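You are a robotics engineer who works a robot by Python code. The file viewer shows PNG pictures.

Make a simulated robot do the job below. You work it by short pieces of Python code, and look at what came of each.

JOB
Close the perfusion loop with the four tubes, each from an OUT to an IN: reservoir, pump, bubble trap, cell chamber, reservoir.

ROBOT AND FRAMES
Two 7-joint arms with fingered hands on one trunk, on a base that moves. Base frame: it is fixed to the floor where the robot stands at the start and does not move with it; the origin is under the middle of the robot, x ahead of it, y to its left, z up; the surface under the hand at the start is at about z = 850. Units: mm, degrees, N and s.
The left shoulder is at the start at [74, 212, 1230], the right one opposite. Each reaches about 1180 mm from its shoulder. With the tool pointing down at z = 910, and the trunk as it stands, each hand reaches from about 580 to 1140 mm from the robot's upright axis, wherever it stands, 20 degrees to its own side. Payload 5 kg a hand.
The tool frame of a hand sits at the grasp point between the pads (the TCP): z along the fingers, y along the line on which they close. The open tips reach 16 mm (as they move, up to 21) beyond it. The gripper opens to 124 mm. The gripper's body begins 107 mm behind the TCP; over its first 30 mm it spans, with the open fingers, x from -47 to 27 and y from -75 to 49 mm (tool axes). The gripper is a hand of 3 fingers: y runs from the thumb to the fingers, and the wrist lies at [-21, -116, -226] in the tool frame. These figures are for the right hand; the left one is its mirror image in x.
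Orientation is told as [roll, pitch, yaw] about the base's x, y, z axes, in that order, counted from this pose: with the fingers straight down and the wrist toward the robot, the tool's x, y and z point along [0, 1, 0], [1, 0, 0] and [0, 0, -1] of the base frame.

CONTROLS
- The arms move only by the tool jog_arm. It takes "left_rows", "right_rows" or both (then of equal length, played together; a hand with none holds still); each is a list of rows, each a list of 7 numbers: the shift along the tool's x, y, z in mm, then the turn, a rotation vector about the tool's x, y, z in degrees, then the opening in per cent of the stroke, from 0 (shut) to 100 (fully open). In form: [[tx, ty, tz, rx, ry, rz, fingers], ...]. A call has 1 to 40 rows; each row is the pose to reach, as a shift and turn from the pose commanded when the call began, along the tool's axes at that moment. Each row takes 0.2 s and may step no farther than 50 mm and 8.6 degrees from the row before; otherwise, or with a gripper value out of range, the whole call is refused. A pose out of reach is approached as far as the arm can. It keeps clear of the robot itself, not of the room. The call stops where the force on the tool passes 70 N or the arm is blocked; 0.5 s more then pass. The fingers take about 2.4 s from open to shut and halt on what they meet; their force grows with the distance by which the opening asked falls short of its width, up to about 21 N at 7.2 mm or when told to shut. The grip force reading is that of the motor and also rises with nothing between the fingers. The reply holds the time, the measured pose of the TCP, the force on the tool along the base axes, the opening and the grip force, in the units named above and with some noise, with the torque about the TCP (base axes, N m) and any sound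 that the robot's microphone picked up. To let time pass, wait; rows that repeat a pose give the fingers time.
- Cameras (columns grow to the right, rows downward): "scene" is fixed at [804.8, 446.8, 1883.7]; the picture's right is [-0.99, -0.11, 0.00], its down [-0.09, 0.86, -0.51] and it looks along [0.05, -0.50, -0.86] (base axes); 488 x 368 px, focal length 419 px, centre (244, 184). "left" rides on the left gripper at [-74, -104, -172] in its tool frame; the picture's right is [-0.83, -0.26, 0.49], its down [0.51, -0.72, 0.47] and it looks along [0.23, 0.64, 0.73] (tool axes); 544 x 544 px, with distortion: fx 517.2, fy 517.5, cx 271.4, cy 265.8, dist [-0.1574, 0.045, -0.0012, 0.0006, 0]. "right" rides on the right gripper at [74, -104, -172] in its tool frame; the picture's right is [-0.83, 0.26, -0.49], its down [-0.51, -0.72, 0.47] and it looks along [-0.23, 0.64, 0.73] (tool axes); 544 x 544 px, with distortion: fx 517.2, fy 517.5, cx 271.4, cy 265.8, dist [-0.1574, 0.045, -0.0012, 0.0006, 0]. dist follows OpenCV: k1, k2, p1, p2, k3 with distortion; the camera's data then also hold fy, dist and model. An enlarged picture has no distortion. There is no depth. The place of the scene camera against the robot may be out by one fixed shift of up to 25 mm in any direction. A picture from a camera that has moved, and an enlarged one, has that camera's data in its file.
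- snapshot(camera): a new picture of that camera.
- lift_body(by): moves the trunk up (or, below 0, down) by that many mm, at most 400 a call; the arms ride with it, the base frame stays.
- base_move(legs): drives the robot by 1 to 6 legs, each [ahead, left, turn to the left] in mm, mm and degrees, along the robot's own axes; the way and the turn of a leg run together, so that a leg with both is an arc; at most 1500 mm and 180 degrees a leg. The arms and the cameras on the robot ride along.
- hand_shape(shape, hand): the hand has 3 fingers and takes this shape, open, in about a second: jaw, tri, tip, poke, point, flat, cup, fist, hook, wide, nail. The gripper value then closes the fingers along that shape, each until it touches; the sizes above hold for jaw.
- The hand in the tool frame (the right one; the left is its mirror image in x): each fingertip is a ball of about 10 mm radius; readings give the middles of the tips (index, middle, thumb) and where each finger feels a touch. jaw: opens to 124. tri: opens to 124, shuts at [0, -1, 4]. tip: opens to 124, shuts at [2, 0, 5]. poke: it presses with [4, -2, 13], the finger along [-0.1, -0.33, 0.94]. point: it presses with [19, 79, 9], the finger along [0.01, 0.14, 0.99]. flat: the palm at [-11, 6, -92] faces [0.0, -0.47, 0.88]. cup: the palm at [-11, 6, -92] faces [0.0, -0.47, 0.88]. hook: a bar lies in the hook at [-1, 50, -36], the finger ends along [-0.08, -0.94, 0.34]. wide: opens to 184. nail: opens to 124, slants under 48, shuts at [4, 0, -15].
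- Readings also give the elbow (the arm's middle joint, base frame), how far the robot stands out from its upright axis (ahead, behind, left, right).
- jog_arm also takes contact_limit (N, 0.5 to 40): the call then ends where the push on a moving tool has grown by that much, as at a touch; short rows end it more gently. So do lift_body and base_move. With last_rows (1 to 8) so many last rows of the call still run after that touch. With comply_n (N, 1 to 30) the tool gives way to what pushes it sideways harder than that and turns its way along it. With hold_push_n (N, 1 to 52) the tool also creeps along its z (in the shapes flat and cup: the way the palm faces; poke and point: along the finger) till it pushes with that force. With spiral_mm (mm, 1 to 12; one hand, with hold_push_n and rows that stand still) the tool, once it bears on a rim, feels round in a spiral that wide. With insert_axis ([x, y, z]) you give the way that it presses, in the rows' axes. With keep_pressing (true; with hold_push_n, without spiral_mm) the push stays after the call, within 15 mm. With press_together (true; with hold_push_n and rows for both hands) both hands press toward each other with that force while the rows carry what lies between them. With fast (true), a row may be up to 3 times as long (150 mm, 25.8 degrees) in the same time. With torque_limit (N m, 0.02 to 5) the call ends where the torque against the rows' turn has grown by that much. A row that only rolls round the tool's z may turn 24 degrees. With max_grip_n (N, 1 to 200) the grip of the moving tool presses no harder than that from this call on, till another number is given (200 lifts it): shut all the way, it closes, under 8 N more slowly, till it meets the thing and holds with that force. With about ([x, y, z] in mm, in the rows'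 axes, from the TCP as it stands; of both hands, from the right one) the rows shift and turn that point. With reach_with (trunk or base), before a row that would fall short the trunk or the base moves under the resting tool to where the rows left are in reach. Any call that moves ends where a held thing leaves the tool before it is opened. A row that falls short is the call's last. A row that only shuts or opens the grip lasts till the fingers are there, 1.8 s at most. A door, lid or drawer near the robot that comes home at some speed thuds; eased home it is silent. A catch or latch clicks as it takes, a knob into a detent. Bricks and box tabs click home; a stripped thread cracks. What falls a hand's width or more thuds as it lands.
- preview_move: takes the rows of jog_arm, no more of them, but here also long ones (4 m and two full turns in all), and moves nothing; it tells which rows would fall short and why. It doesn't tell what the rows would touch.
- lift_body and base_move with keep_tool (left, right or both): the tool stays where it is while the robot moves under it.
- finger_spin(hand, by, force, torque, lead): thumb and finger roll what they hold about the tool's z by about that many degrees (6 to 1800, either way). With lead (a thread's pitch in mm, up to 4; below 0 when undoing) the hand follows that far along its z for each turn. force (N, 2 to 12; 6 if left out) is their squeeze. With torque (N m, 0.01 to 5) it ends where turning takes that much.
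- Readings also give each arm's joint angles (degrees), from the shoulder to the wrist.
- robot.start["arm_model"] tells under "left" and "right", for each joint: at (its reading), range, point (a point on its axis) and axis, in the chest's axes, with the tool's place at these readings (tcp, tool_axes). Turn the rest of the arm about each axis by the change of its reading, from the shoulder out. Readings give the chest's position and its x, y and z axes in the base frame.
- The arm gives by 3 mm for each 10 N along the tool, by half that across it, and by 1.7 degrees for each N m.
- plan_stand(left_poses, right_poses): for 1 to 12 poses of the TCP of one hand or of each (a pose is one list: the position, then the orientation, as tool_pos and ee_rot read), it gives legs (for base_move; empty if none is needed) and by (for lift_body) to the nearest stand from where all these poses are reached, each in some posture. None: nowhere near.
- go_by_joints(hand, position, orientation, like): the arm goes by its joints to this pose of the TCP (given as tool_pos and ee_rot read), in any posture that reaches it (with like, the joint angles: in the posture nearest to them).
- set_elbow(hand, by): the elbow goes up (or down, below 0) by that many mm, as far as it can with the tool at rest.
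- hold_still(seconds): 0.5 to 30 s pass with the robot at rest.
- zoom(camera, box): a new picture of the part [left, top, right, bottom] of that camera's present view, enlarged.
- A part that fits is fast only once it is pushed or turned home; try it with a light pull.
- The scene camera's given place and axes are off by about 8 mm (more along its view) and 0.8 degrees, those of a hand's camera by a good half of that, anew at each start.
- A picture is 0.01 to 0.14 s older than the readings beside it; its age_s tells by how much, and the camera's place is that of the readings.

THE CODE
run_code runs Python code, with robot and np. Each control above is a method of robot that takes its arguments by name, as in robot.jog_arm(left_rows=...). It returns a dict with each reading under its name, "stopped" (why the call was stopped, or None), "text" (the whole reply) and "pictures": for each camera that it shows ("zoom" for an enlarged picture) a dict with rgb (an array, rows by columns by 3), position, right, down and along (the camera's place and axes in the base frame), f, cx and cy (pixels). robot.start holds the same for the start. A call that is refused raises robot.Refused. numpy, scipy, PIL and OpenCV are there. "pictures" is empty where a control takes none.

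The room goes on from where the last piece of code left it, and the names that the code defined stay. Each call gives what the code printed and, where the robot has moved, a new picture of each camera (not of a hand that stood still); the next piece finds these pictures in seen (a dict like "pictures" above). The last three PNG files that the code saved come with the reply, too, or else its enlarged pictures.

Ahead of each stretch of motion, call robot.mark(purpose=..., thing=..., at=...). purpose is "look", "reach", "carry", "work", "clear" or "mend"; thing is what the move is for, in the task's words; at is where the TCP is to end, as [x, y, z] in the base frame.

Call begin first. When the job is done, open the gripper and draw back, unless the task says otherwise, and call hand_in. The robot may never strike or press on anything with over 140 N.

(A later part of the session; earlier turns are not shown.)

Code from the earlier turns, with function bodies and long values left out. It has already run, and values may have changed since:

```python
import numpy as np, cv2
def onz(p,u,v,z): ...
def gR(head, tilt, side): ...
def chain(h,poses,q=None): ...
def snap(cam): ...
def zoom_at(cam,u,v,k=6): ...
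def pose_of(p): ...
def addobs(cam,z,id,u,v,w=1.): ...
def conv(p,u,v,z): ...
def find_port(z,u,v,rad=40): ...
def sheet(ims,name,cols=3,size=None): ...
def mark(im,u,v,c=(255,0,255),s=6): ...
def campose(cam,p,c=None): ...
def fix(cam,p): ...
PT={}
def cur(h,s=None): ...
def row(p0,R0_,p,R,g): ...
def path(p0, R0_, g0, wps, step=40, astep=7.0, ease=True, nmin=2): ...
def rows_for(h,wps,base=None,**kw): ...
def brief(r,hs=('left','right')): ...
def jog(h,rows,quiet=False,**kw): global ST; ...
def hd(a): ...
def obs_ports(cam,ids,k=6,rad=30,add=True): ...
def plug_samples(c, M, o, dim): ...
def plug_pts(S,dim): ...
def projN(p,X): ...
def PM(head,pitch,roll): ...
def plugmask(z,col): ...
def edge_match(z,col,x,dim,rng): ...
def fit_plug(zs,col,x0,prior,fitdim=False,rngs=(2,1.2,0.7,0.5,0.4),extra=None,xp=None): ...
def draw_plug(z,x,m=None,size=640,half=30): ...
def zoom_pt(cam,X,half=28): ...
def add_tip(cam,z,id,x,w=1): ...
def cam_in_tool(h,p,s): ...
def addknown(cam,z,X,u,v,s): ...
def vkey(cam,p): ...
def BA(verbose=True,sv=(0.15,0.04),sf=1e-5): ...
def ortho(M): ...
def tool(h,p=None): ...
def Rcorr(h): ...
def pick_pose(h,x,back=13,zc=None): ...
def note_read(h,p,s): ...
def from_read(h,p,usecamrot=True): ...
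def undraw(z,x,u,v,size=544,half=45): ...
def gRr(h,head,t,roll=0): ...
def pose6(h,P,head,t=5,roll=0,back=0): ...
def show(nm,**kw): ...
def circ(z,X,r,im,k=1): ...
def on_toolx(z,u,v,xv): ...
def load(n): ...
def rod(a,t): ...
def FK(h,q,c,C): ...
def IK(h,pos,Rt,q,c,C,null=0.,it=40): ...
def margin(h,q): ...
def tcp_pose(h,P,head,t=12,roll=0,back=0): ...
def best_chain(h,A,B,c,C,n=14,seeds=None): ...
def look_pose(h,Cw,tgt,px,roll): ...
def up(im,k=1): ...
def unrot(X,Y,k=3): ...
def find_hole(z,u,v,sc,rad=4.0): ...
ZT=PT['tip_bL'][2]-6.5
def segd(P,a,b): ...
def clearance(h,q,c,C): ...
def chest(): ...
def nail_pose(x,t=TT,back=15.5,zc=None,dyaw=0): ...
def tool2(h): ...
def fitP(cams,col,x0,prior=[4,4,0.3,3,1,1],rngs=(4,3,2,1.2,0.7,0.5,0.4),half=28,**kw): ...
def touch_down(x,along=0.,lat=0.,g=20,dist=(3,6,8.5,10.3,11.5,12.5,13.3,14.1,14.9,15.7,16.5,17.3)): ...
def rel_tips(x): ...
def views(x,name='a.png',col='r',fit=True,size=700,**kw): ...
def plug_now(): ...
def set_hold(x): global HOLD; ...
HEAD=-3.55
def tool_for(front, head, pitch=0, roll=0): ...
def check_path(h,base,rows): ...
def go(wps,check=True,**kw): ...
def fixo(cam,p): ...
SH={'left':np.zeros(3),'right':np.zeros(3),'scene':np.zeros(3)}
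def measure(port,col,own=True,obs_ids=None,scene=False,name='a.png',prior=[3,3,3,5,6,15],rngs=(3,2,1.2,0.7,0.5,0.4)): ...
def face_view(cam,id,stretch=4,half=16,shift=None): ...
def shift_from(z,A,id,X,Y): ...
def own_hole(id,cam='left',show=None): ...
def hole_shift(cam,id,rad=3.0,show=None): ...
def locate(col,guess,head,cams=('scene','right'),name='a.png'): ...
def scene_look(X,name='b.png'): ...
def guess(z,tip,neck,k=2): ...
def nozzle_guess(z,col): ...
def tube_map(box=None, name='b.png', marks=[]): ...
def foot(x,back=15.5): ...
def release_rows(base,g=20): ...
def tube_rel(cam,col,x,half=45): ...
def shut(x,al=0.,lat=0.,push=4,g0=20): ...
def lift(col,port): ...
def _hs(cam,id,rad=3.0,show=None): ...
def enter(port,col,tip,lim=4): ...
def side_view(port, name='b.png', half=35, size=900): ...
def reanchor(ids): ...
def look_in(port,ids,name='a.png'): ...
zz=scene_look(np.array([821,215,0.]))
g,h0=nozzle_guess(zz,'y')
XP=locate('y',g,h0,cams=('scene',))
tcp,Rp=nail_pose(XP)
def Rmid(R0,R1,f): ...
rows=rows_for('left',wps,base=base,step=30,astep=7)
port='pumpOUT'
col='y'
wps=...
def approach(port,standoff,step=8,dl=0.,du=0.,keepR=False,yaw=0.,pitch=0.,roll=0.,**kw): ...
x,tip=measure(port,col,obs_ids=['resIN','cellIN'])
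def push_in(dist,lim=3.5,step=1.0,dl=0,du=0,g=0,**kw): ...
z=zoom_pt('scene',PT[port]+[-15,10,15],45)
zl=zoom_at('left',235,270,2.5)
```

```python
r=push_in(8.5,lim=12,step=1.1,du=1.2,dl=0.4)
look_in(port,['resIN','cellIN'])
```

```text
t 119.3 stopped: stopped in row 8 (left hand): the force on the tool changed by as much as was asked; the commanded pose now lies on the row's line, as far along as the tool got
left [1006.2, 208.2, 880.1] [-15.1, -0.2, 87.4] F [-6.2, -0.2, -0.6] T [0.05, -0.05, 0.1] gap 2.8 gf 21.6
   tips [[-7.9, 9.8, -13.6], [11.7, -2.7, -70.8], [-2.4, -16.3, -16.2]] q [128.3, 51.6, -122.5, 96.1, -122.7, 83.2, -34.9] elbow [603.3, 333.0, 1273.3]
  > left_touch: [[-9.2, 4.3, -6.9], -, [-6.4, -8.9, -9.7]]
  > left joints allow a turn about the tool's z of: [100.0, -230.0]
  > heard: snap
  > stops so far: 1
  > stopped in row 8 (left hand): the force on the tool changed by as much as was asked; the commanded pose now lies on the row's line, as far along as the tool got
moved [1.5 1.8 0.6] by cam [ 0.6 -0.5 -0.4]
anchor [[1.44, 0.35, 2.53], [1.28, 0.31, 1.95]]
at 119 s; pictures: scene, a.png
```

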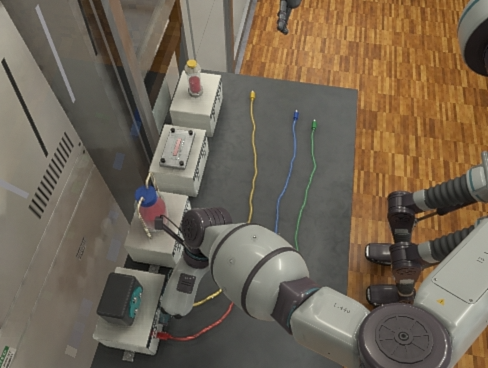

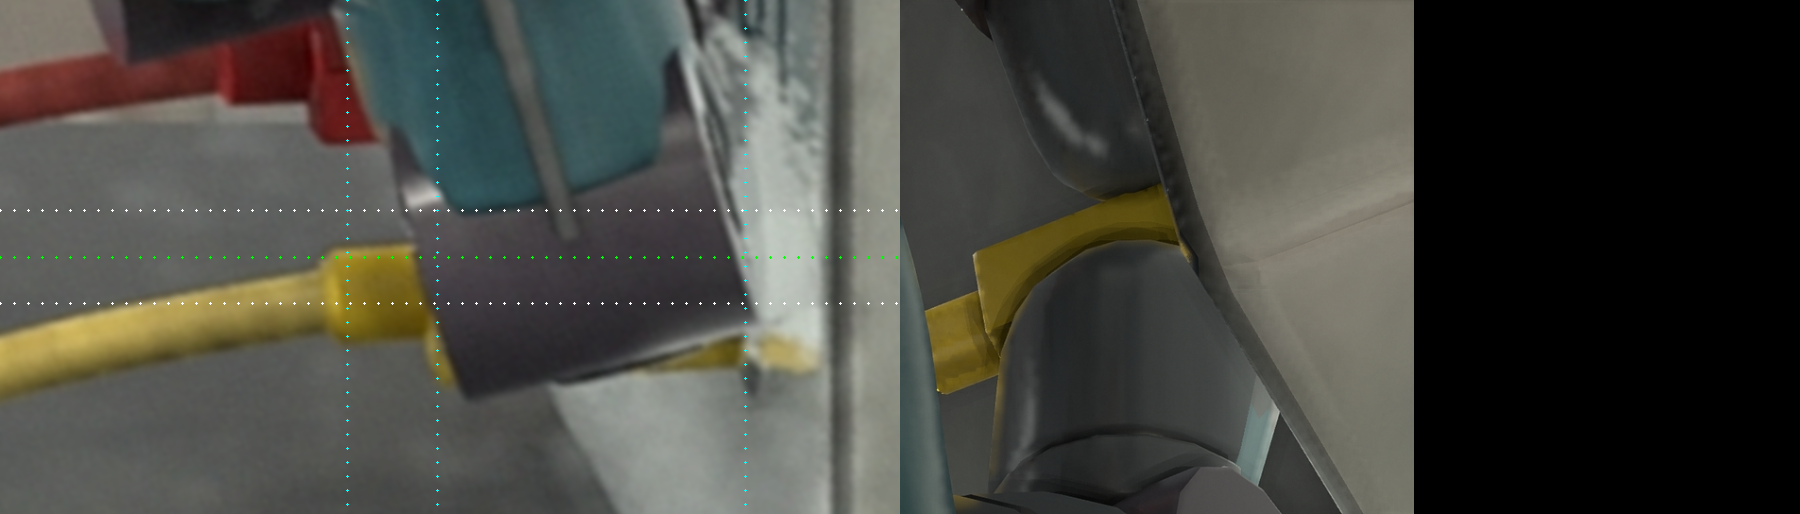

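```python
r=push_in(-5.5,lim=None,step=1.4,du=0.8)
look_in(port,['resIN','cellIN'])
```

```text
t 120.4 stopped: None
left [1003.3, 207.5, 879.2] [-14.9, -0.1, 87.3] F [2.9, -1.0, -5.1] T [0.06, 0.12, -0.01] gap 3.1 gf 20.9
   tips [[-7.9, 9.8, -13.6], [11.7, -2.7, -70.8], [-5.2, -16.3, -16.0]] q [128.4, 52.0, -122.5, 96.7, -122.7, 83.4, -35.0] elbow [599.1, 336.8, 1273.1]
  > left_touch: [[-10.0, 2.9, -5.9], -, [-7.8, -8.6, -8.9]]
  > left joints allow a turn about the tool's z of: [100.0, -230.0]
  > stops so far: 1
moved [-2.9 -0.9 -0.9] by cam [-1.   0.2  0.1]
anchor [[3.33, 0.11, 3.25], [2.8, 0.17, 2.76]]
at 120 s; pictures: scene, a.png
```

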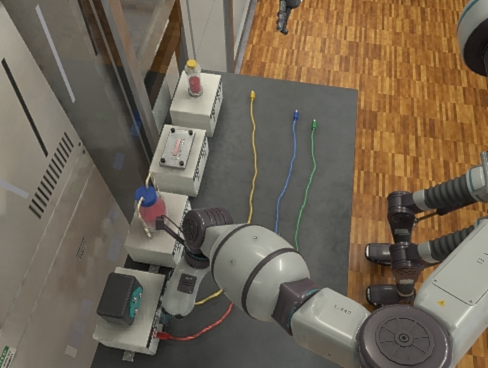

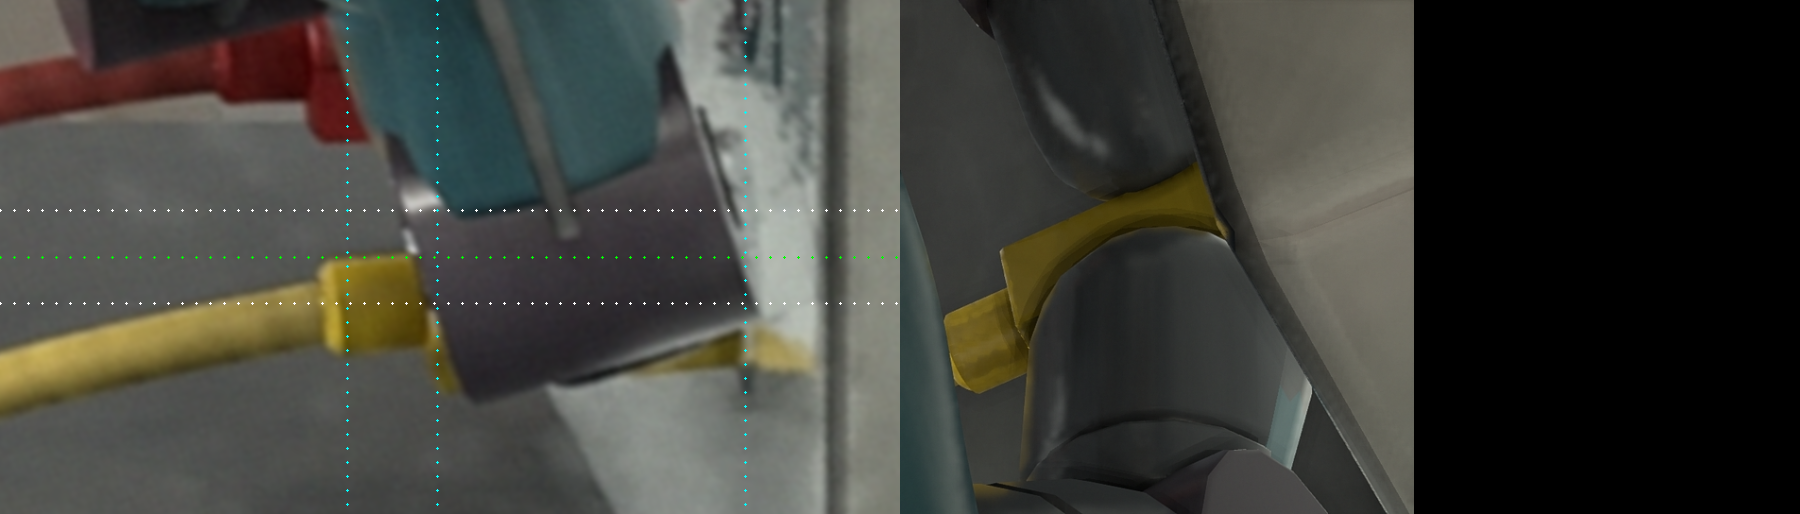

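```python
base=tool2('left'); p0,R=base
robot.mark(purpose='clear',thing='yellow tube plug in pump OUT',at=(p0+[-14,0,22]).tolist())
r=jog('left',release_rows(base),max_grip_n=5)
look_in(port,['resIN','cellIN'],'d.png')
tube_map(None,'c.png')
```

```text
t 123.2 stopped: None
left [1002.6, 206.9, 879.9] [-15.0, -0.1, 87.4] F [-0.2, 0.3, -0.5] T [0.02, -0.01, 0.0] gap 24.3 gf 0.1
   tips [[-5.1, 22.1, -15.7], [12.1, -4.1, -56.9], [-2.8, -23.1, -15.9]] q [128.4, 52.1, -122.5, 96.9, -122.8, 83.5, -34.8] elbow [592.3, 340.1, 1275.0]
  > left_mean force: [0.03, -0.39, 0.19]
  > right_mean force: [-0.18, -0.04, 0.58]
  > left joints allow a turn about the tool's z of: [100.0, -230.0]
  > stops so far: 1
anchor [[2.97, -0.77, -0.33], [2.49, -0.84, -0.43]]
at 123 s; pictures: scene, left, d.png, c.png
```

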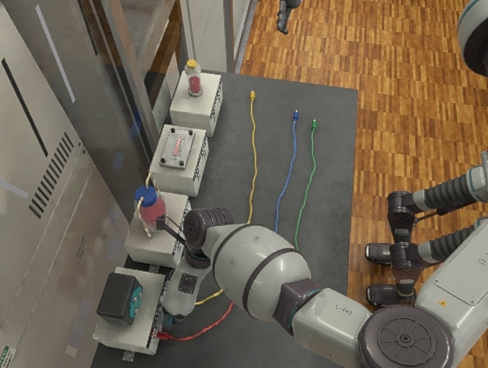

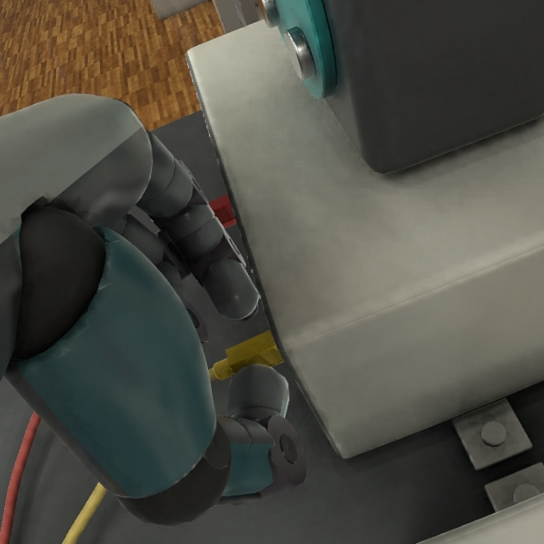

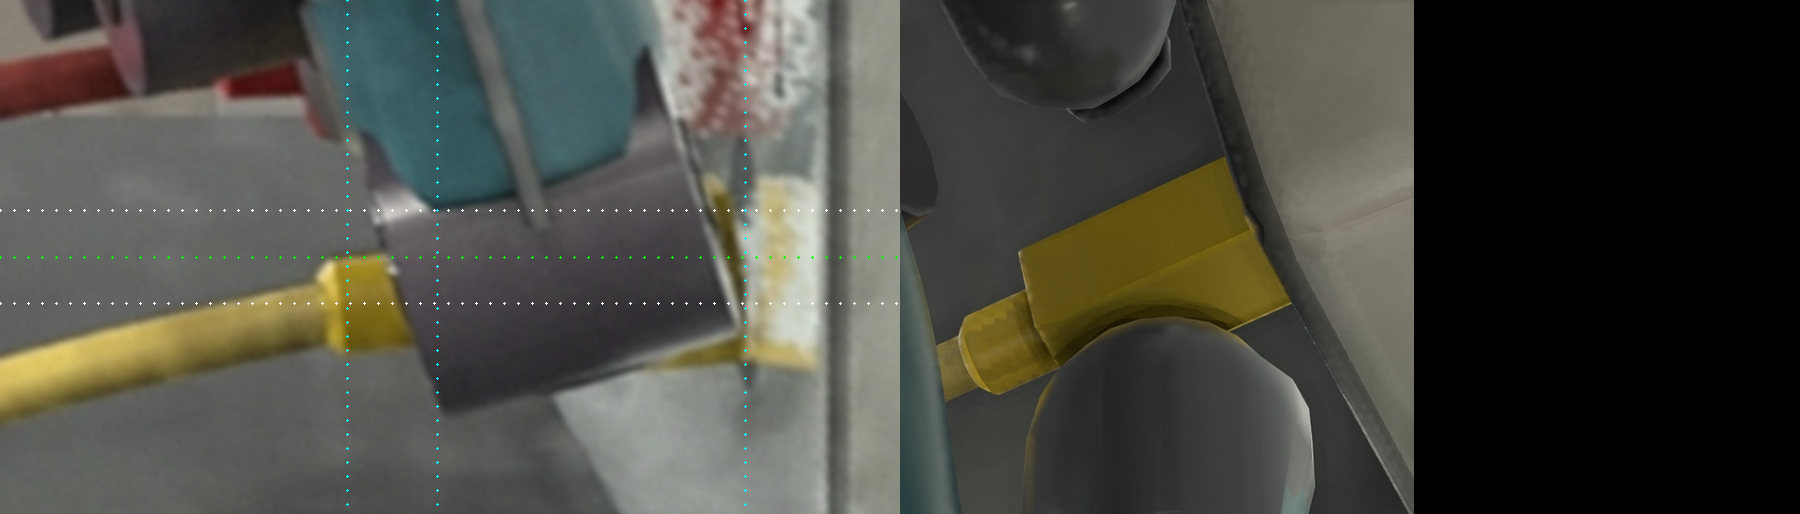

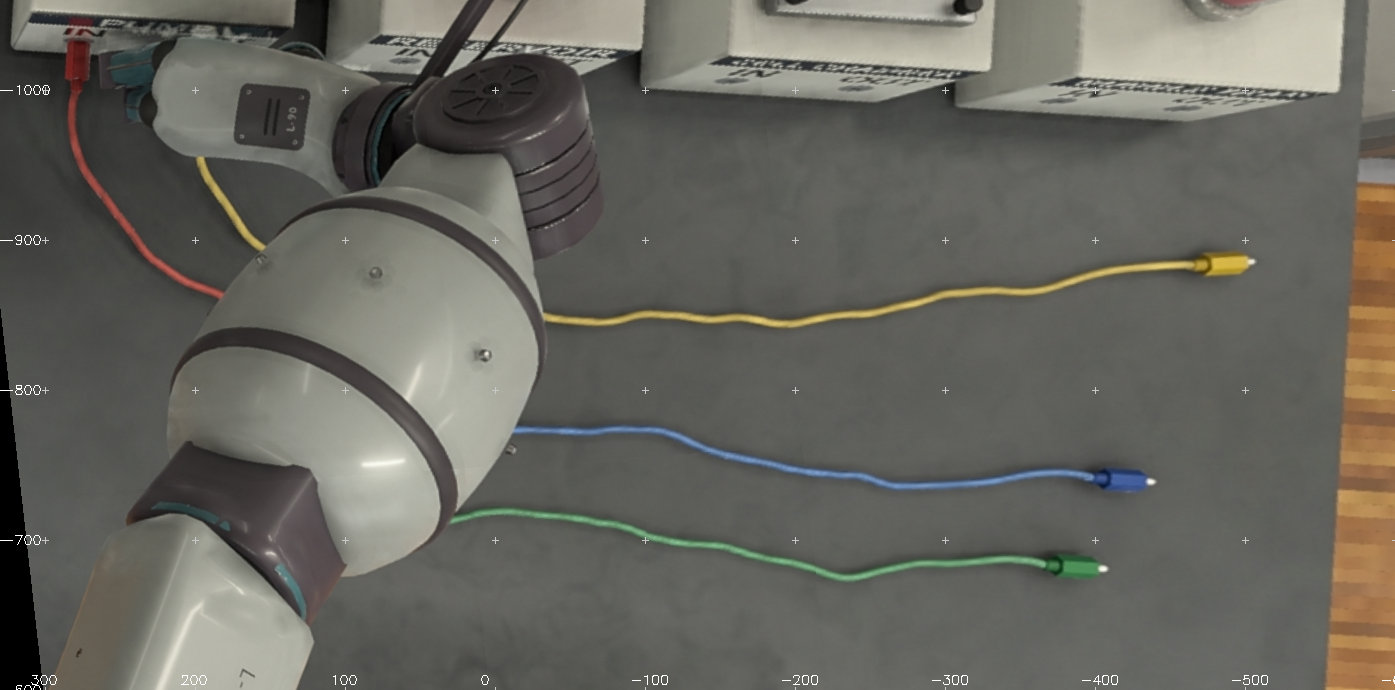

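```python
def seat(port,col,cams,name='a.png',prior=[1.5,1.5,1.5,5,6,30],roll=0,anchor=None,pitch=0):
    if anchor: reanchor(anchor)
    x0=np.r_[PT[port]-0.5*hd(HEAD),HEAD,pitch,roll]; zs=[]
    for c in cams:
        z=fixo(c,zoom_pt(c,x0[:3]-12*hd(HEAD),30)); z['position']=z['position']+SH[c]; zs.append(z)
    x,sd,ms,rm=fit_plug(zs,col,x0,prior,rngs=(3,2,1.2,0.7,0.5,0.4)); x=x[:6]; F=PM(HEAD,0,0)
    print(port,'front',(F.T@(x[:3]-PT[port])).round(2).tolist(),'yaw',round(x[3]-HEAD,1),'pitch',round(x[4],1),'roll',round(x[5],1),'sd',sd[:6].round(2).tolist(),'rm',round(rm,2),[len(m) for m in ms])
    return x,[draw_plug(z,x,m,500,30) for z,m in zip(zs,ms)]
ims=[]
for p_,c_,cs in (('pumpOUT','y',['left','right']),('pumpIN','r',['scene']),('resOUT','r',['right'])):
    x_,im=seat(p_,c_,cs,anchor=['resIN','cellIN']); ims+=im
sheet(ims,'a.png',4); side_view('resOUT','b.png');
```

```text
pumpOUT front [-3.09, -1.56, -0.58] yaw 11.5 pitch -11.7 roll -0.5 sd [0.07, 0.15, 0.12, 0.42, 0.33, 0.98] rm 0.97 [32, 18]
pumpIN front [-0.41, -0.14, 0.15] yaw 1.2 pitch 5.9 roll -1.3 sd [0.28, 0.22, 1.33, 0.21, 0.71, 0.52] rm 0.65 [78]
resOUT front [-0.87, -0.87, -0.2] yaw 3.7 pitch 2.5 roll -9.9 sd [0.4, 1.55, 0.45, 0.73, 0.27, 0.39] rm 0.48 [72]
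at 123 s; pictures: a.png, b.png
```

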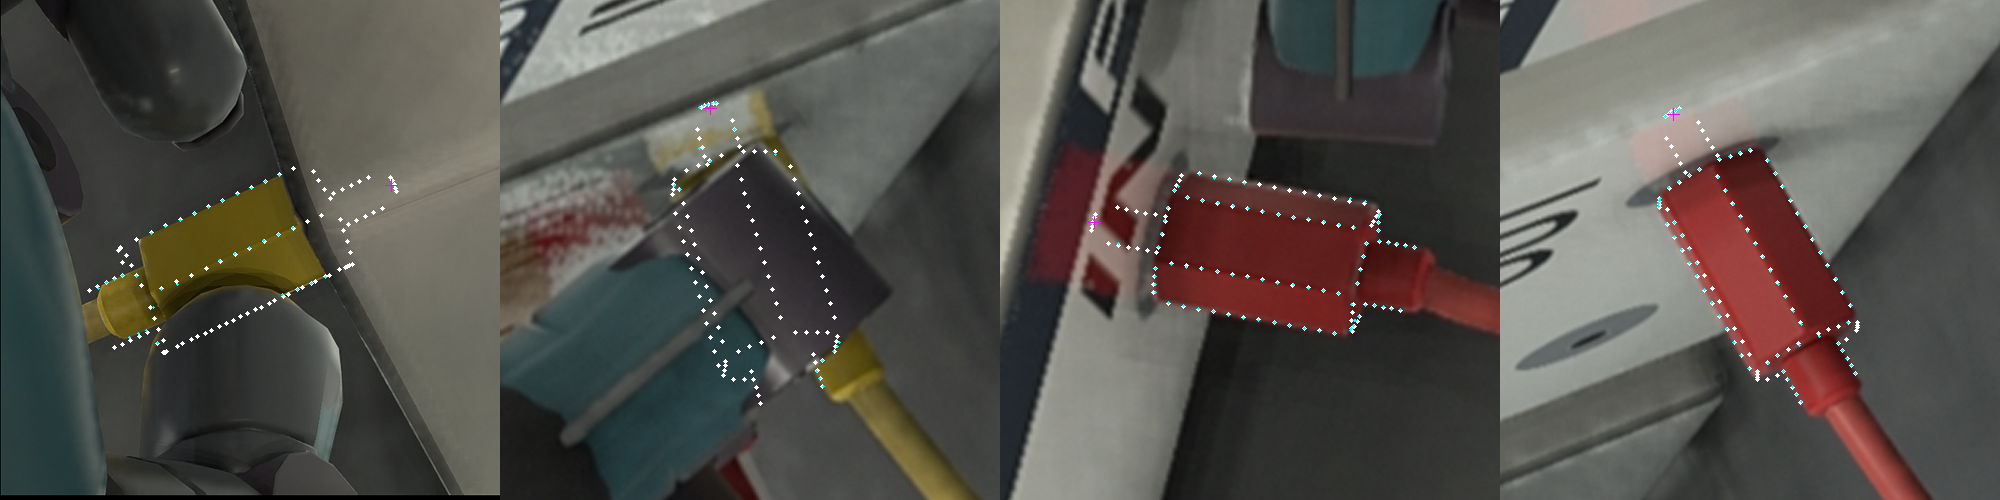

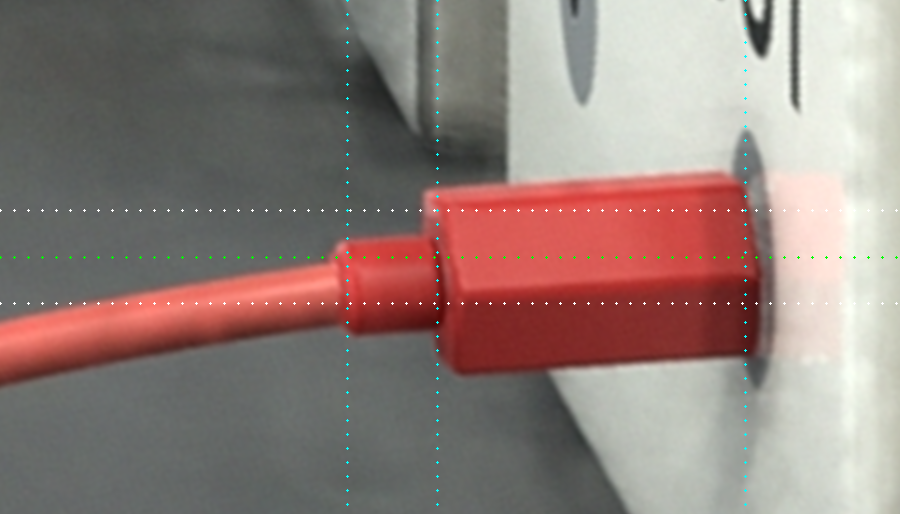

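```python
zz=scene_look(np.array([884,-487,0.])); g,h0=nozzle_guess(zz,'y'); print(reanchor(['bubIN','bubOUT'])); XP=locate('y',g,h0)
XP[2]=ZT+6.5; XP[4]=0; XP[5]=0
base=tool2('left'); p0,R=base
tcp,Rp=nail_pose(XP); print(tcp)
wps=[(p0+[-14,0,22],R,20),(p0+[-60,-25,62],Rmid(R,Rp,0.03),20),(np.array([895,-130,965]),Rmid(R,Rp,0.5),20),(tcp+[0,55,70],Rmid(R,Rp,0.95),20),(tcp+[0,2,35],Rp,20),(tcp+[0,0,12],Rp,20)]
rows=rows_for('left',wps,base=base,step=42,astep=7); check_path('left',base,rows); print(robot.preview_move(left_rows=rows)['text'])
```

```text
code67:19: RuntimeWarning: Mean of empty slice.
  t=onz(z,X[k].mean(),Y[k].mean(),ZT+6.5); h=np.degrees(np.arctan2(*(t-c)[1::-1])); print('guess',c,t,round(h,1)); return c+12*hd(h),h
numpy/_core/_methods.py:144: RuntimeWarning: invalid value encountered in scalar divide
  ret = ret.dtype.type(ret / rcount)
guess [ 806.1 -605.4  855.1] [nan nan nan] nan
[[1.84, -0.92, -0.5], [1.57, -0.93, -0.47]]
Traceback (most recent call last):
  File "code105", line 1, in <module>
    zz=scene_look(np.array([884,-487,0.])); g,h0=nozzle_guess(zz,'y'); print(reanchor(['bubIN','bubOUT'])); XP=locate('y',g,h0)
                                                                                                               ~~~~~~^^^^^^^^^^
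  File "code67", line 5, in locate
    z=fixo(c,zoom_pt(c,x0[:3]-8*hd(head),45)); z['position']=z['position']+(SH[c] if c=='right' else 0); zs.append(z)
             ~~~~~~~^^^^^^^^^^^^^^^^^^^^^^^^
  File "code15", line 7, in zoom_pt
    return zoom_at(cam,u,v,k)
  File "code7", line 11, in zoom_at
    return robot.zoom(camera=cam,box=[int(round(l)),int(round(t)),int(round(l))+int(round(w)),int(round(t))+int(round(h))])['pictures']['zoom']
                                          ~~~~~^^^
ValueError: cannot convert float NaN to integer
at 123 s; pictures: b.png
```

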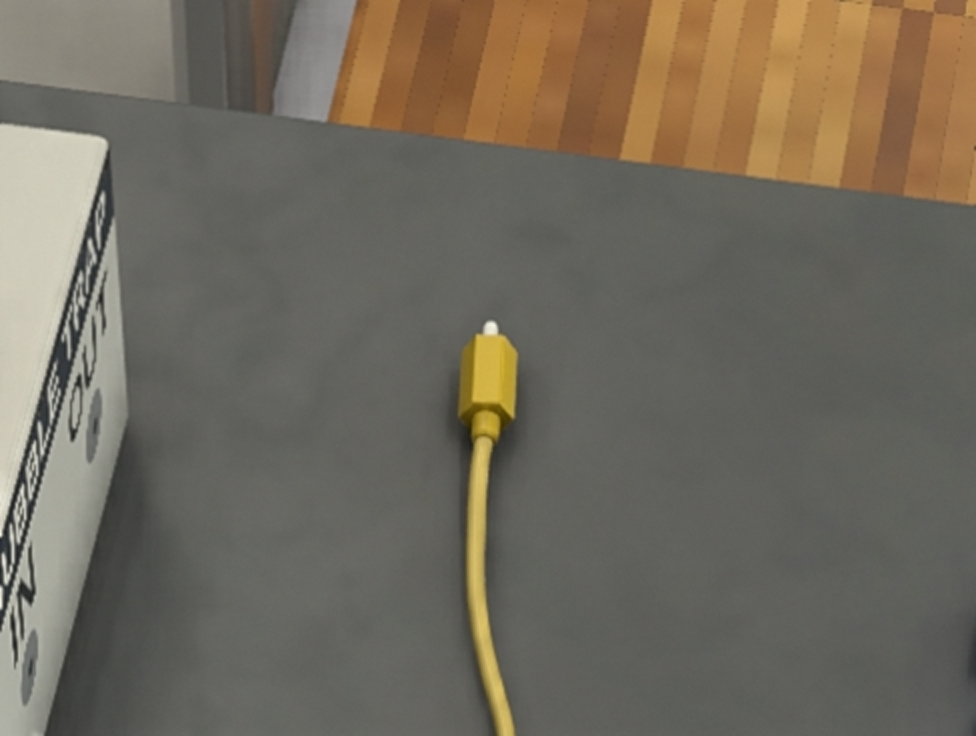

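```python
c_=onz(zz,489/2,378/2,ZT+6.5); t_=onz(zz,491/2,322/2,ZT+6.5); h0=np.degrees(np.arctan2(*(t_-c_)[1::-1])); print(c_,h0)
XP=locate('y',c_+12*hd(h0),h0)
XP[2]=ZT+6.5; XP[4]=0; XP[5]=0
base=tool2('left'); p0,R=base
tcp,Rp=nail_pose(XP); print(tcp)
wps=[(p0+[-14,0,22],R,20),(p0+[-60,-25,62],Rmid(R,Rp,0.03),20),(np.array([895,-130,965]),Rmid(R,Rp,0.5),20),(tcp+[0,55,70],Rmid(R,Rp,0.95),20),(tcp+[0,2,35],Rp,20),(tcp+[0,0,12],Rp,20)]
rows=rows_for('left',wps,base=base,step=42,astep=7); check_path('left',base,rows); print(robot.preview_move(left_rows=rows)['text'])
```

```text
[ 883.6 -482.5  855.1] -85.69354625693457
plug [884.59, -492.36, 854.96, -86.46, 0.48, 1.43] rm 0.81 [82, 93]
[ 884.5 -477.9  845.9]
rows 21 clear {'wrist': 93, 'cam': 31, 'bulb': 210, 'flange': 93} margin 20 elbow y max 370 q end [ 122.    7. -115.  102. -137.   62.  -55.]
every row is in reach
left fingertips at the last pose, as now bent (base frame): [[907.0, -476.0, 875.0], [879.0, -448.0, 909.0], [862.0, -476.0, 875.0]]
at 123 s; pictures: scene, a.png
```

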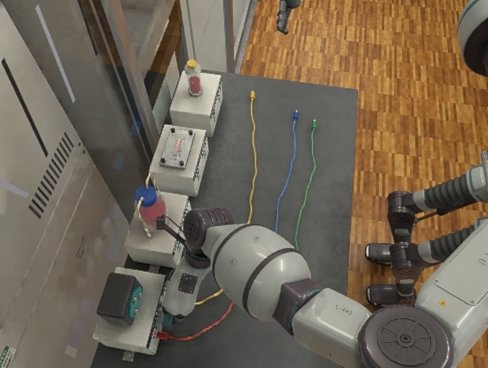

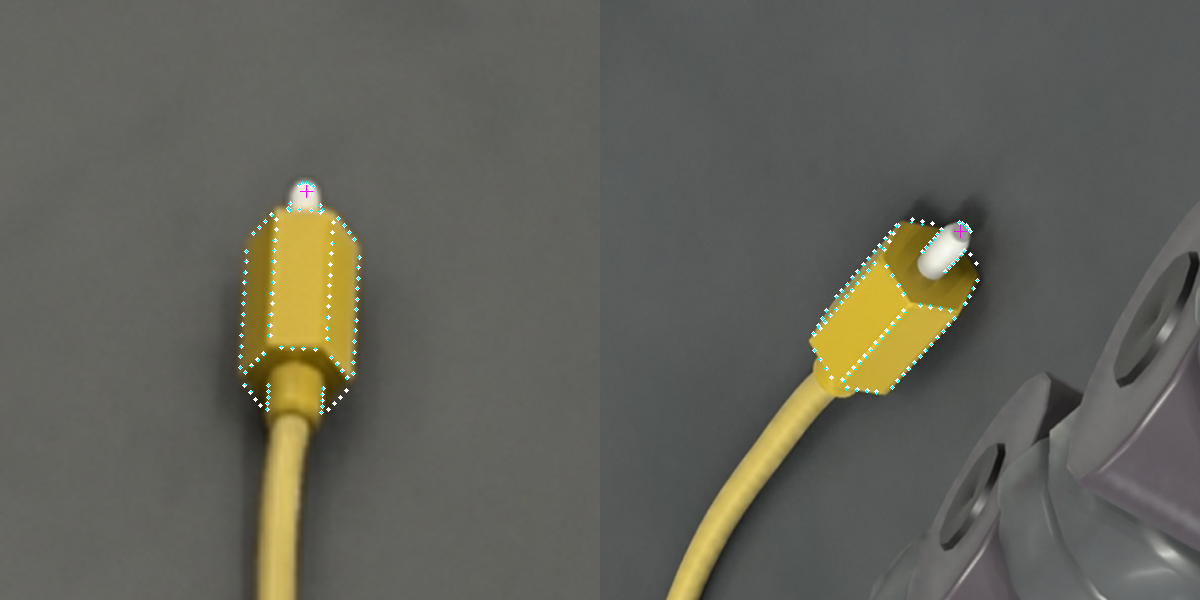

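```python
robot.mark(purpose='reach',thing='yellow tube plug for bubble trap IN',at=tcp.tolist())
r=go(wps,step=42,astep=7)
x=views(XP,col='y'); print(x, rel_tips(x))
x_,ims=seat('pumpOUT','y',['scene'],pitch=5); sheet(ims,'b.png',1)
```

```text
rows 21 clear {'wrist': 93, 'cam': 31, 'bulb': 210, 'flange': 93} margin 20 elbow y max 370 q end [ 122.    7. -115.  102. -137.   62.  -55.]
t 127.9 stopped: None
left [884.3, -476.2, 859.6] [-17.9, 0.3, 3.7] F [0.0, -0.2, 0.0] T [0.0, 0.0, 0.03] gap 24.3 gf 0.0
   tips [[-5.1, 22.1, -15.7], [12.1, -4.1, -56.9], [-2.8, -23.1, -15.9]] q [121.7, 7.4, -114.4, 101.8, -136.0, 62.5, -55.6] elbow [756.3, 9.1, 1249.2]
  > left joints allow a turn about the tool's z of: [150.0, -280.0]
  > stops so far: 1
plug [885.12, -494.02, 855.17, -86.16, -0.26, 0.6] sd [0.16, 0.04, 0.27, 0.27, 0.41, 0.43] rm 0.32 [79]
[ 885.1 -494.   855.2  -86.2   -0.3    0.6] [array([-15.8,  22.3,  20.8]), array([-45.2,  -3.8,  54.5]), array([-18.1, -22.9,  20.4])]
pumpOUT front [-1.06, 0.3, 1.43] yaw 0.7 pitch 8.1 roll -1.1 sd [0.36, 0.44, 1.82, 0.22, 0.63, 0.47] rm 0.57 [87]
at 128 s; pictures: scene, left, a.png, b.png
```

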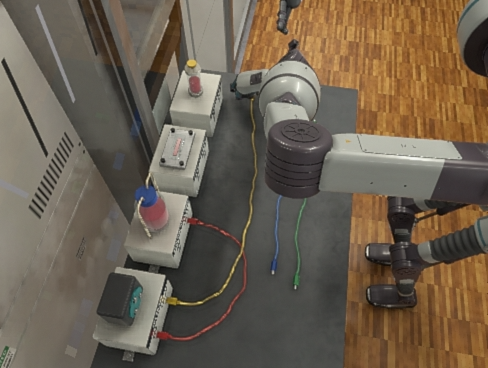

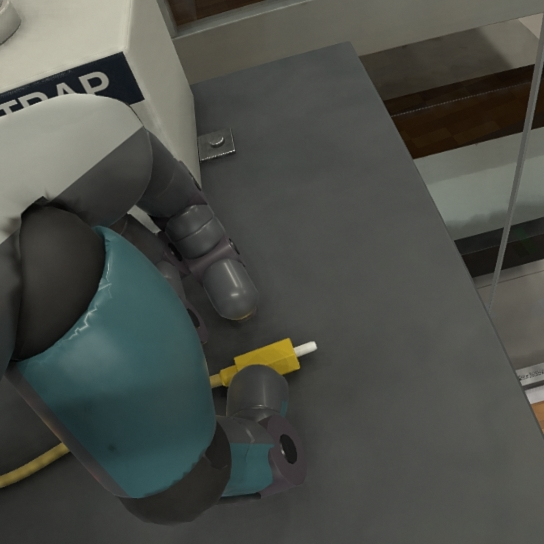

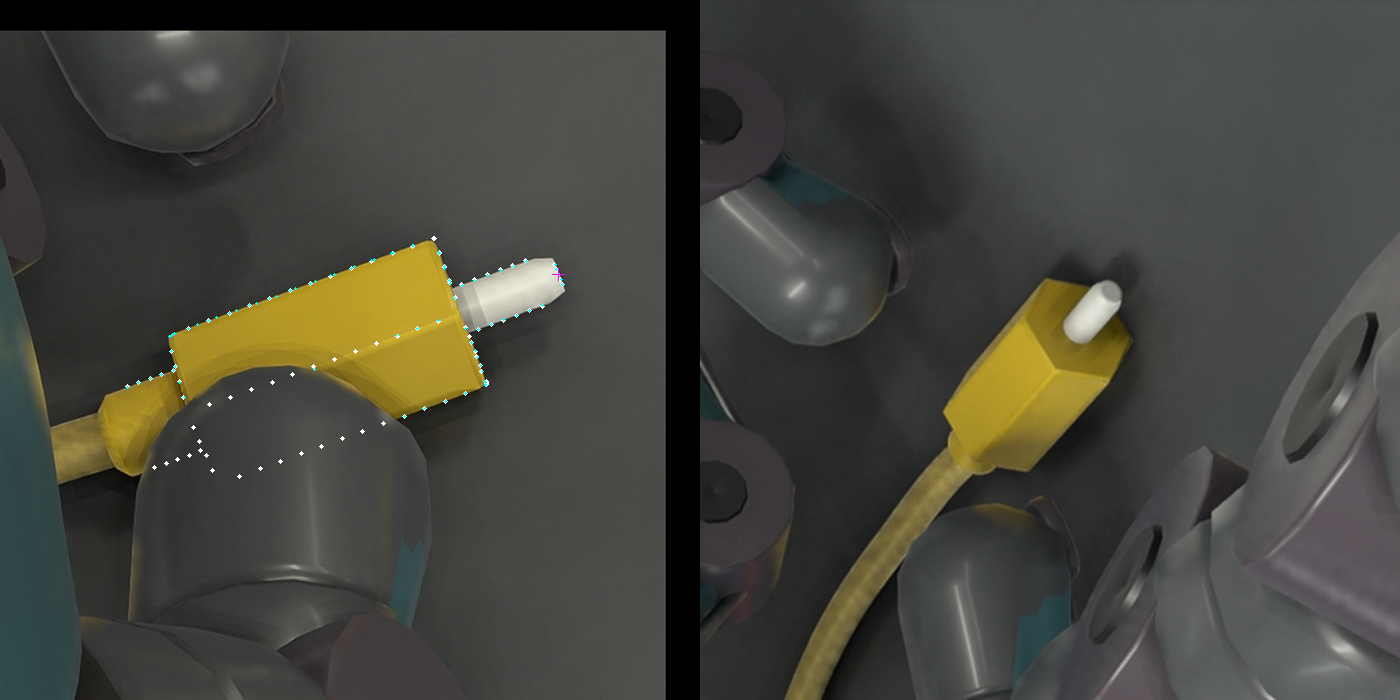

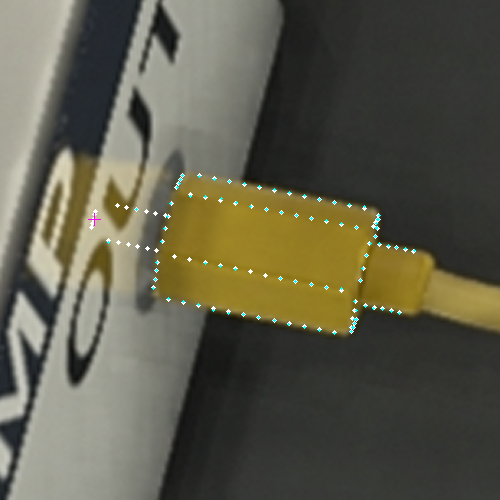

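```python
r=touch_down(x,0.5,0.3,dist=(4,8,11,13,14.2,15.1,15.9,16.7,17.5,18.3,19.1,20))
x=views(x,col='y'); print(x, rel_tips(x))
```

```text
t 129.7 stopped: stopped in row 7 (left hand): the force on the tool changed by as much as was asked; the commanded pose now lies on the row's line, as far along as the tool got
left [885.0, -476.6, 844.6] [-18.0, 0.3, 3.8] F [0.4, -0.9, 0.9] T [0.02, -0.02, -0.02] gap 24.7 gf 0.1
   tips [[-5.1, 22.1, -15.7], [12.1, -4.1, -56.9], [-2.8, -23.1, -15.9]] q [120.5, 7.2, -115.0, 101.1, -137.2, 62.2, -55.2] elbow [757.2, 8.2, 1239.5]
  > left_touch: [-, -, [2.1, -14.7, -5.7]]
  > left joints allow a turn about the tool's z of: [150.0, -280.0]
  > stops so far: 1
  > stopped in row 7 (left hand): the force on the tool changed by as much as was asked; the commanded pose now lies on the row's line, as far along as the tool got
plug [883.74, -492.6, 854.73, -85.75, -0.78, 3.5] sd [0.28, 0.07, 0.46, 0.45, 0.71, 0.42] rm 0.66 [94]
[ 883.7 -492.6  854.7  -85.7   -0.8    3.5] [array([-16.2,  23.6,   6.2]), array([-46. ,  -2.2,  39.7]), array([-18.7, -21.6,   5.9])]
at 130 s; pictures: scene, left, a.png
```

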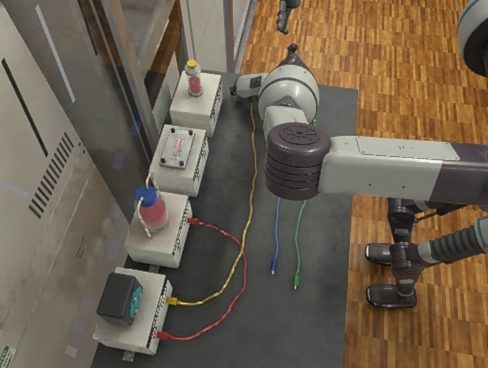

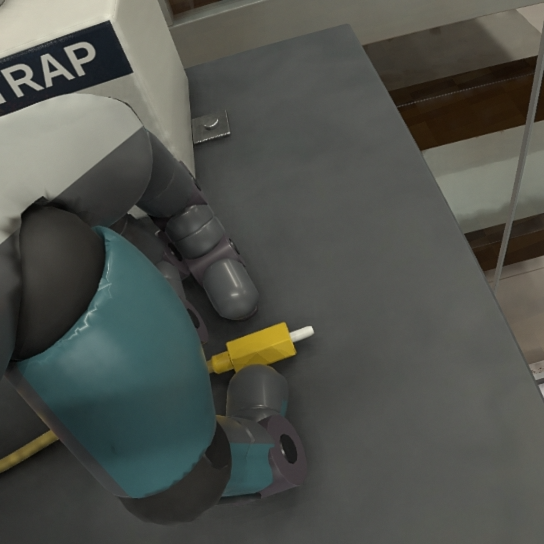

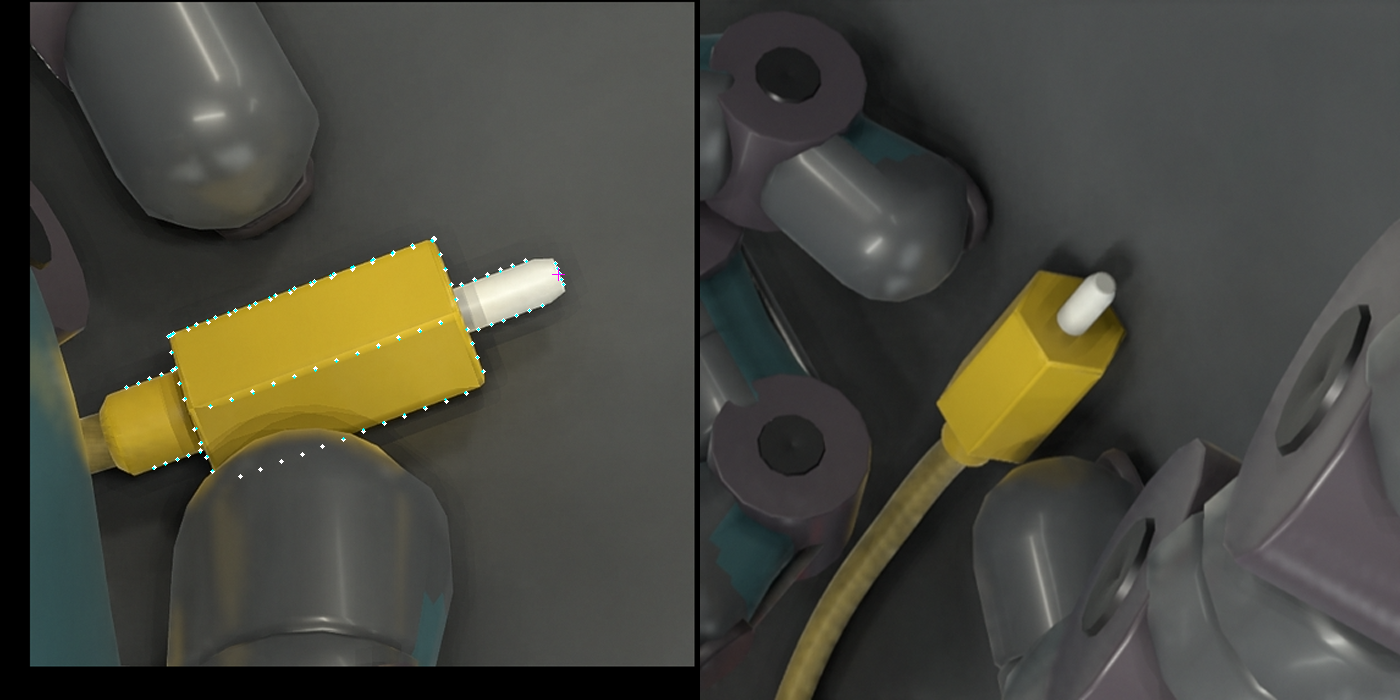

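```python
r=shut(x,0.8,-0.3,push=4,g0=20)
x=views(x,col='y',prior=[3,3,2,6,8,20]); set_hold(x); print(x, rel_tips(x))
```

```text
t 131.4 stopped: None
left [884.1, -477.2, 845.2] [-18.0, 0.3, 3.7] F [-0.7, 0.1, 3.8] T [0.02, 0.01, 0.0] gap 8.9 gf 5.5
   tips [[-6.0, 12.6, -14.1], [12.1, -4.1, -56.9], [-3.5, -16.6, -16.7]] q [120.4, 7.1, -114.9, 101.1, -137.3, 62.2, -55.2] elbow [757.0, 7.5, 1236.5]
  > left_mean force: [-0.51, 0.17, 3.53]
  > left_touch: [[-3.7, 5.6, -11.1], -, [0.1, -8.8, -9.0]]
  > right_mean force: [0.11, 0.06, 0.11]
  > left joints allow a turn about the tool's z of: [150.0, -280.0]
  > stops so far: 1
plug [884.06, -491.86, 856.43, -86.36, -2.89, 3.6] sd [0.32, 0.09, 0.52, 0.63, 1.0, 0.42] rm 0.61 [88]
in tool: front [-17.64, -0.65, -4.8] t_eff 21.0 yaw -0.2
[ 884.1 -491.9  856.4  -86.4   -2.9    3.6] [array([-14.3,  13.2,   4.5]), array([-46.4,  -3.5,  38. ]), array([-17.4, -16. ,   6.1])]
at 131 s; pictures: scene, left, a.png
```

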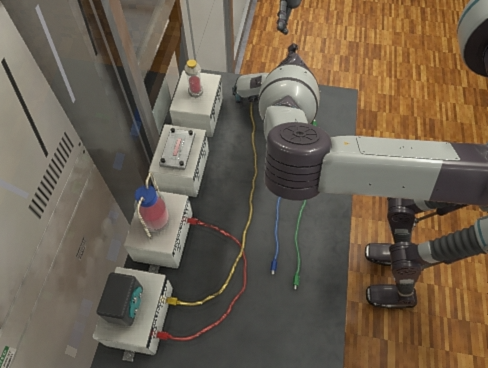

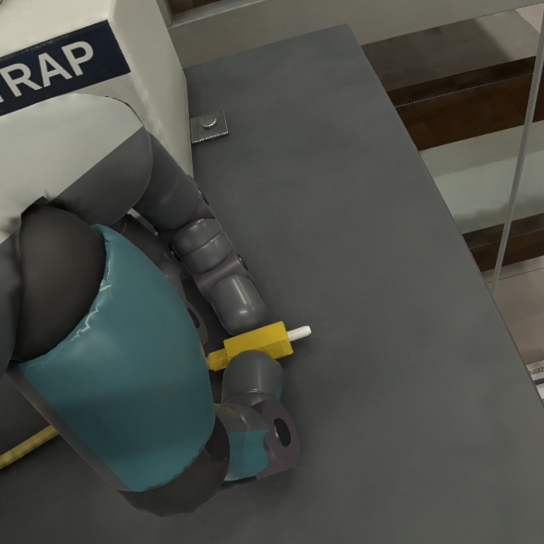

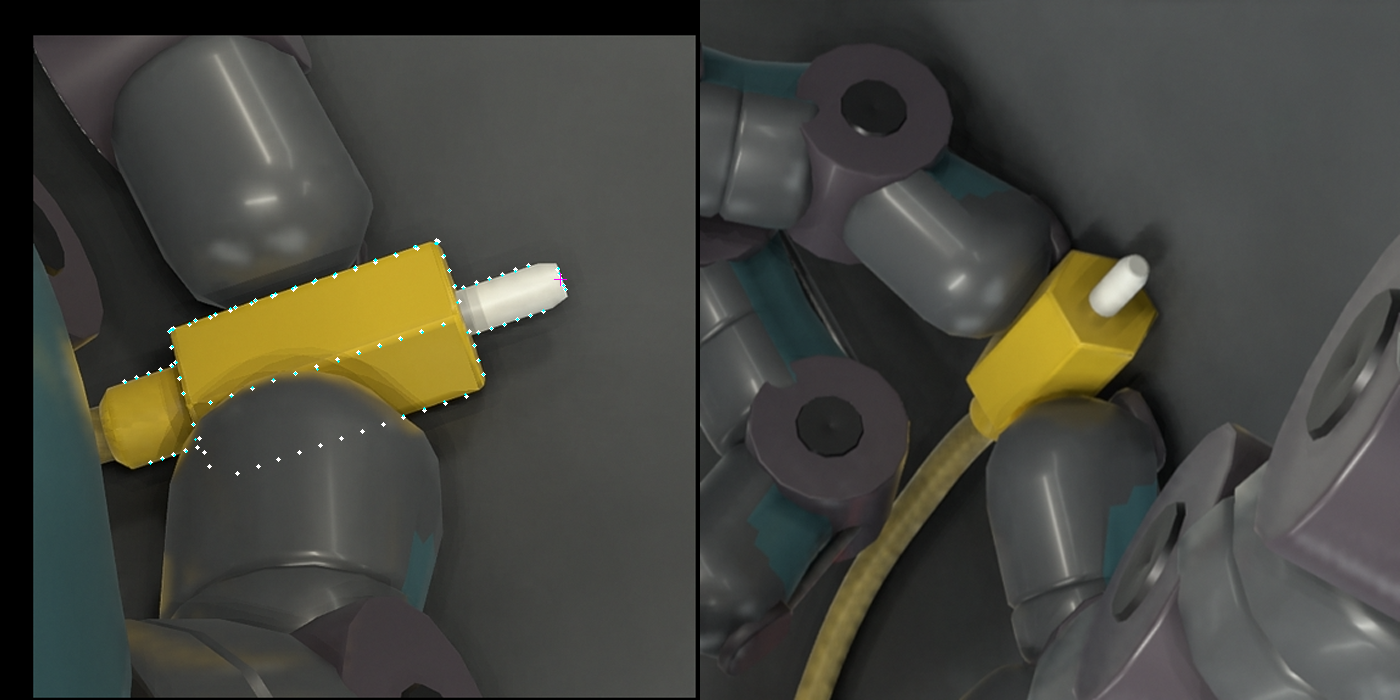

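```python
port='bubIN'; col='y'
x=lift(col,port); print(x)
for roll in (0,-8,-15):
    wps=[tool_for([898,-455,890],-65,0,roll*0.2)+(0,),tool_for([912,-395,893],-33,0,roll*0.6)+(0,),tool_for([930,-352,892],-9,0,roll)+(0,),tool_for(PT[port]-(9+22)*hd(HEAD),HEAD,0,roll)+(0,)]
    base=tool2('left'); rows=rows_for('left',wps,base=base,step=22,astep=6.5); check_path('left',base,rows); print(robot.preview_move(left_rows=rows)['text'])
```

```text
t 132.7 stopped: None
left [885.9, -478.6, 869.9] [-18.0, 0.3, 3.7] F [0.4, -0.4, -0.4] T [0.02, -0.02, -0.06] gap 5.4 gf 3.3
   tips [[-5.8, 10.6, -14.3], [11.8, -4.1, -65.8], [-3.2, -15.9, -16.2]] q [122.2, 7.6, -113.6, 102.0, -135.1, 62.9, -56.4] elbow [756.9, 15.3, 1253.9]
  > left_touch: [[-2.9, 4.6, -8.6], -, [-2.7, -8.3, -10.9]]
  > left joints allow a turn about the tool's z of: [150.0, -280.0]
  > stops so far: 1
plug [886.41, -493.17, 878.2, -82.73, -1.75, -2.7] sd [0.38, 0.08, 0.64, 0.67, 1.05, 0.58] rm 0.6 [63]
in tool: front [-17.16, -0.75, -2.78] t_eff 19.9 yaw 3.5
[array([-13.9,  12.2,   7. ]), array([-48.8,  -0.3,  49.4]), array([-18.6, -14. ,   7.9])]
[ 886.4 -493.2  878.2  -82.7   -1.8   -2.7]
rows 15 clear {'wrist': 133, 'cam': 80, 'bulb': 157, 'flange': 121} margin 6 elbow y max 18 q end [ 115.    4. -105.   88. -116.  109.   -6.]
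every row is in reach
left fingertips at the last pose, as now bent (base frame): [[941.0, -330.0, 896.0], [905.0, -341.0, 938.0], [934.0, -356.0, 898.0]]
rows 15 clear {'wrist': 128, 'cam': 70, 'bulb': 173, 'flange': 119} margin 12 elbow y max 22 q end [ 115.    8. -103.   92. -116.  103.   -4.]
every row is in reach
left fingertips at the last pose, as now bent (base frame): [[941.0, -329.0, 894.0], [906.0, -334.0, 938.0], [934.0, -355.0, 900.0]]
rows 15 clear {'wrist': 126, 'cam': 66, 'bulb': 189, 'flange': 120} margin 18 elbow y max 43 q end [ 115.   11. -102.   94. -115.   97.   -3.]
every row is in reach
left fingertips at the last pose, as now bent (base frame): [[941.0, -329.0, 893.0], [906.0, -328.0, 936.0], [934.0, -354.0, 901.0]]
at 133 s; pictures: scene, left, a.png
```

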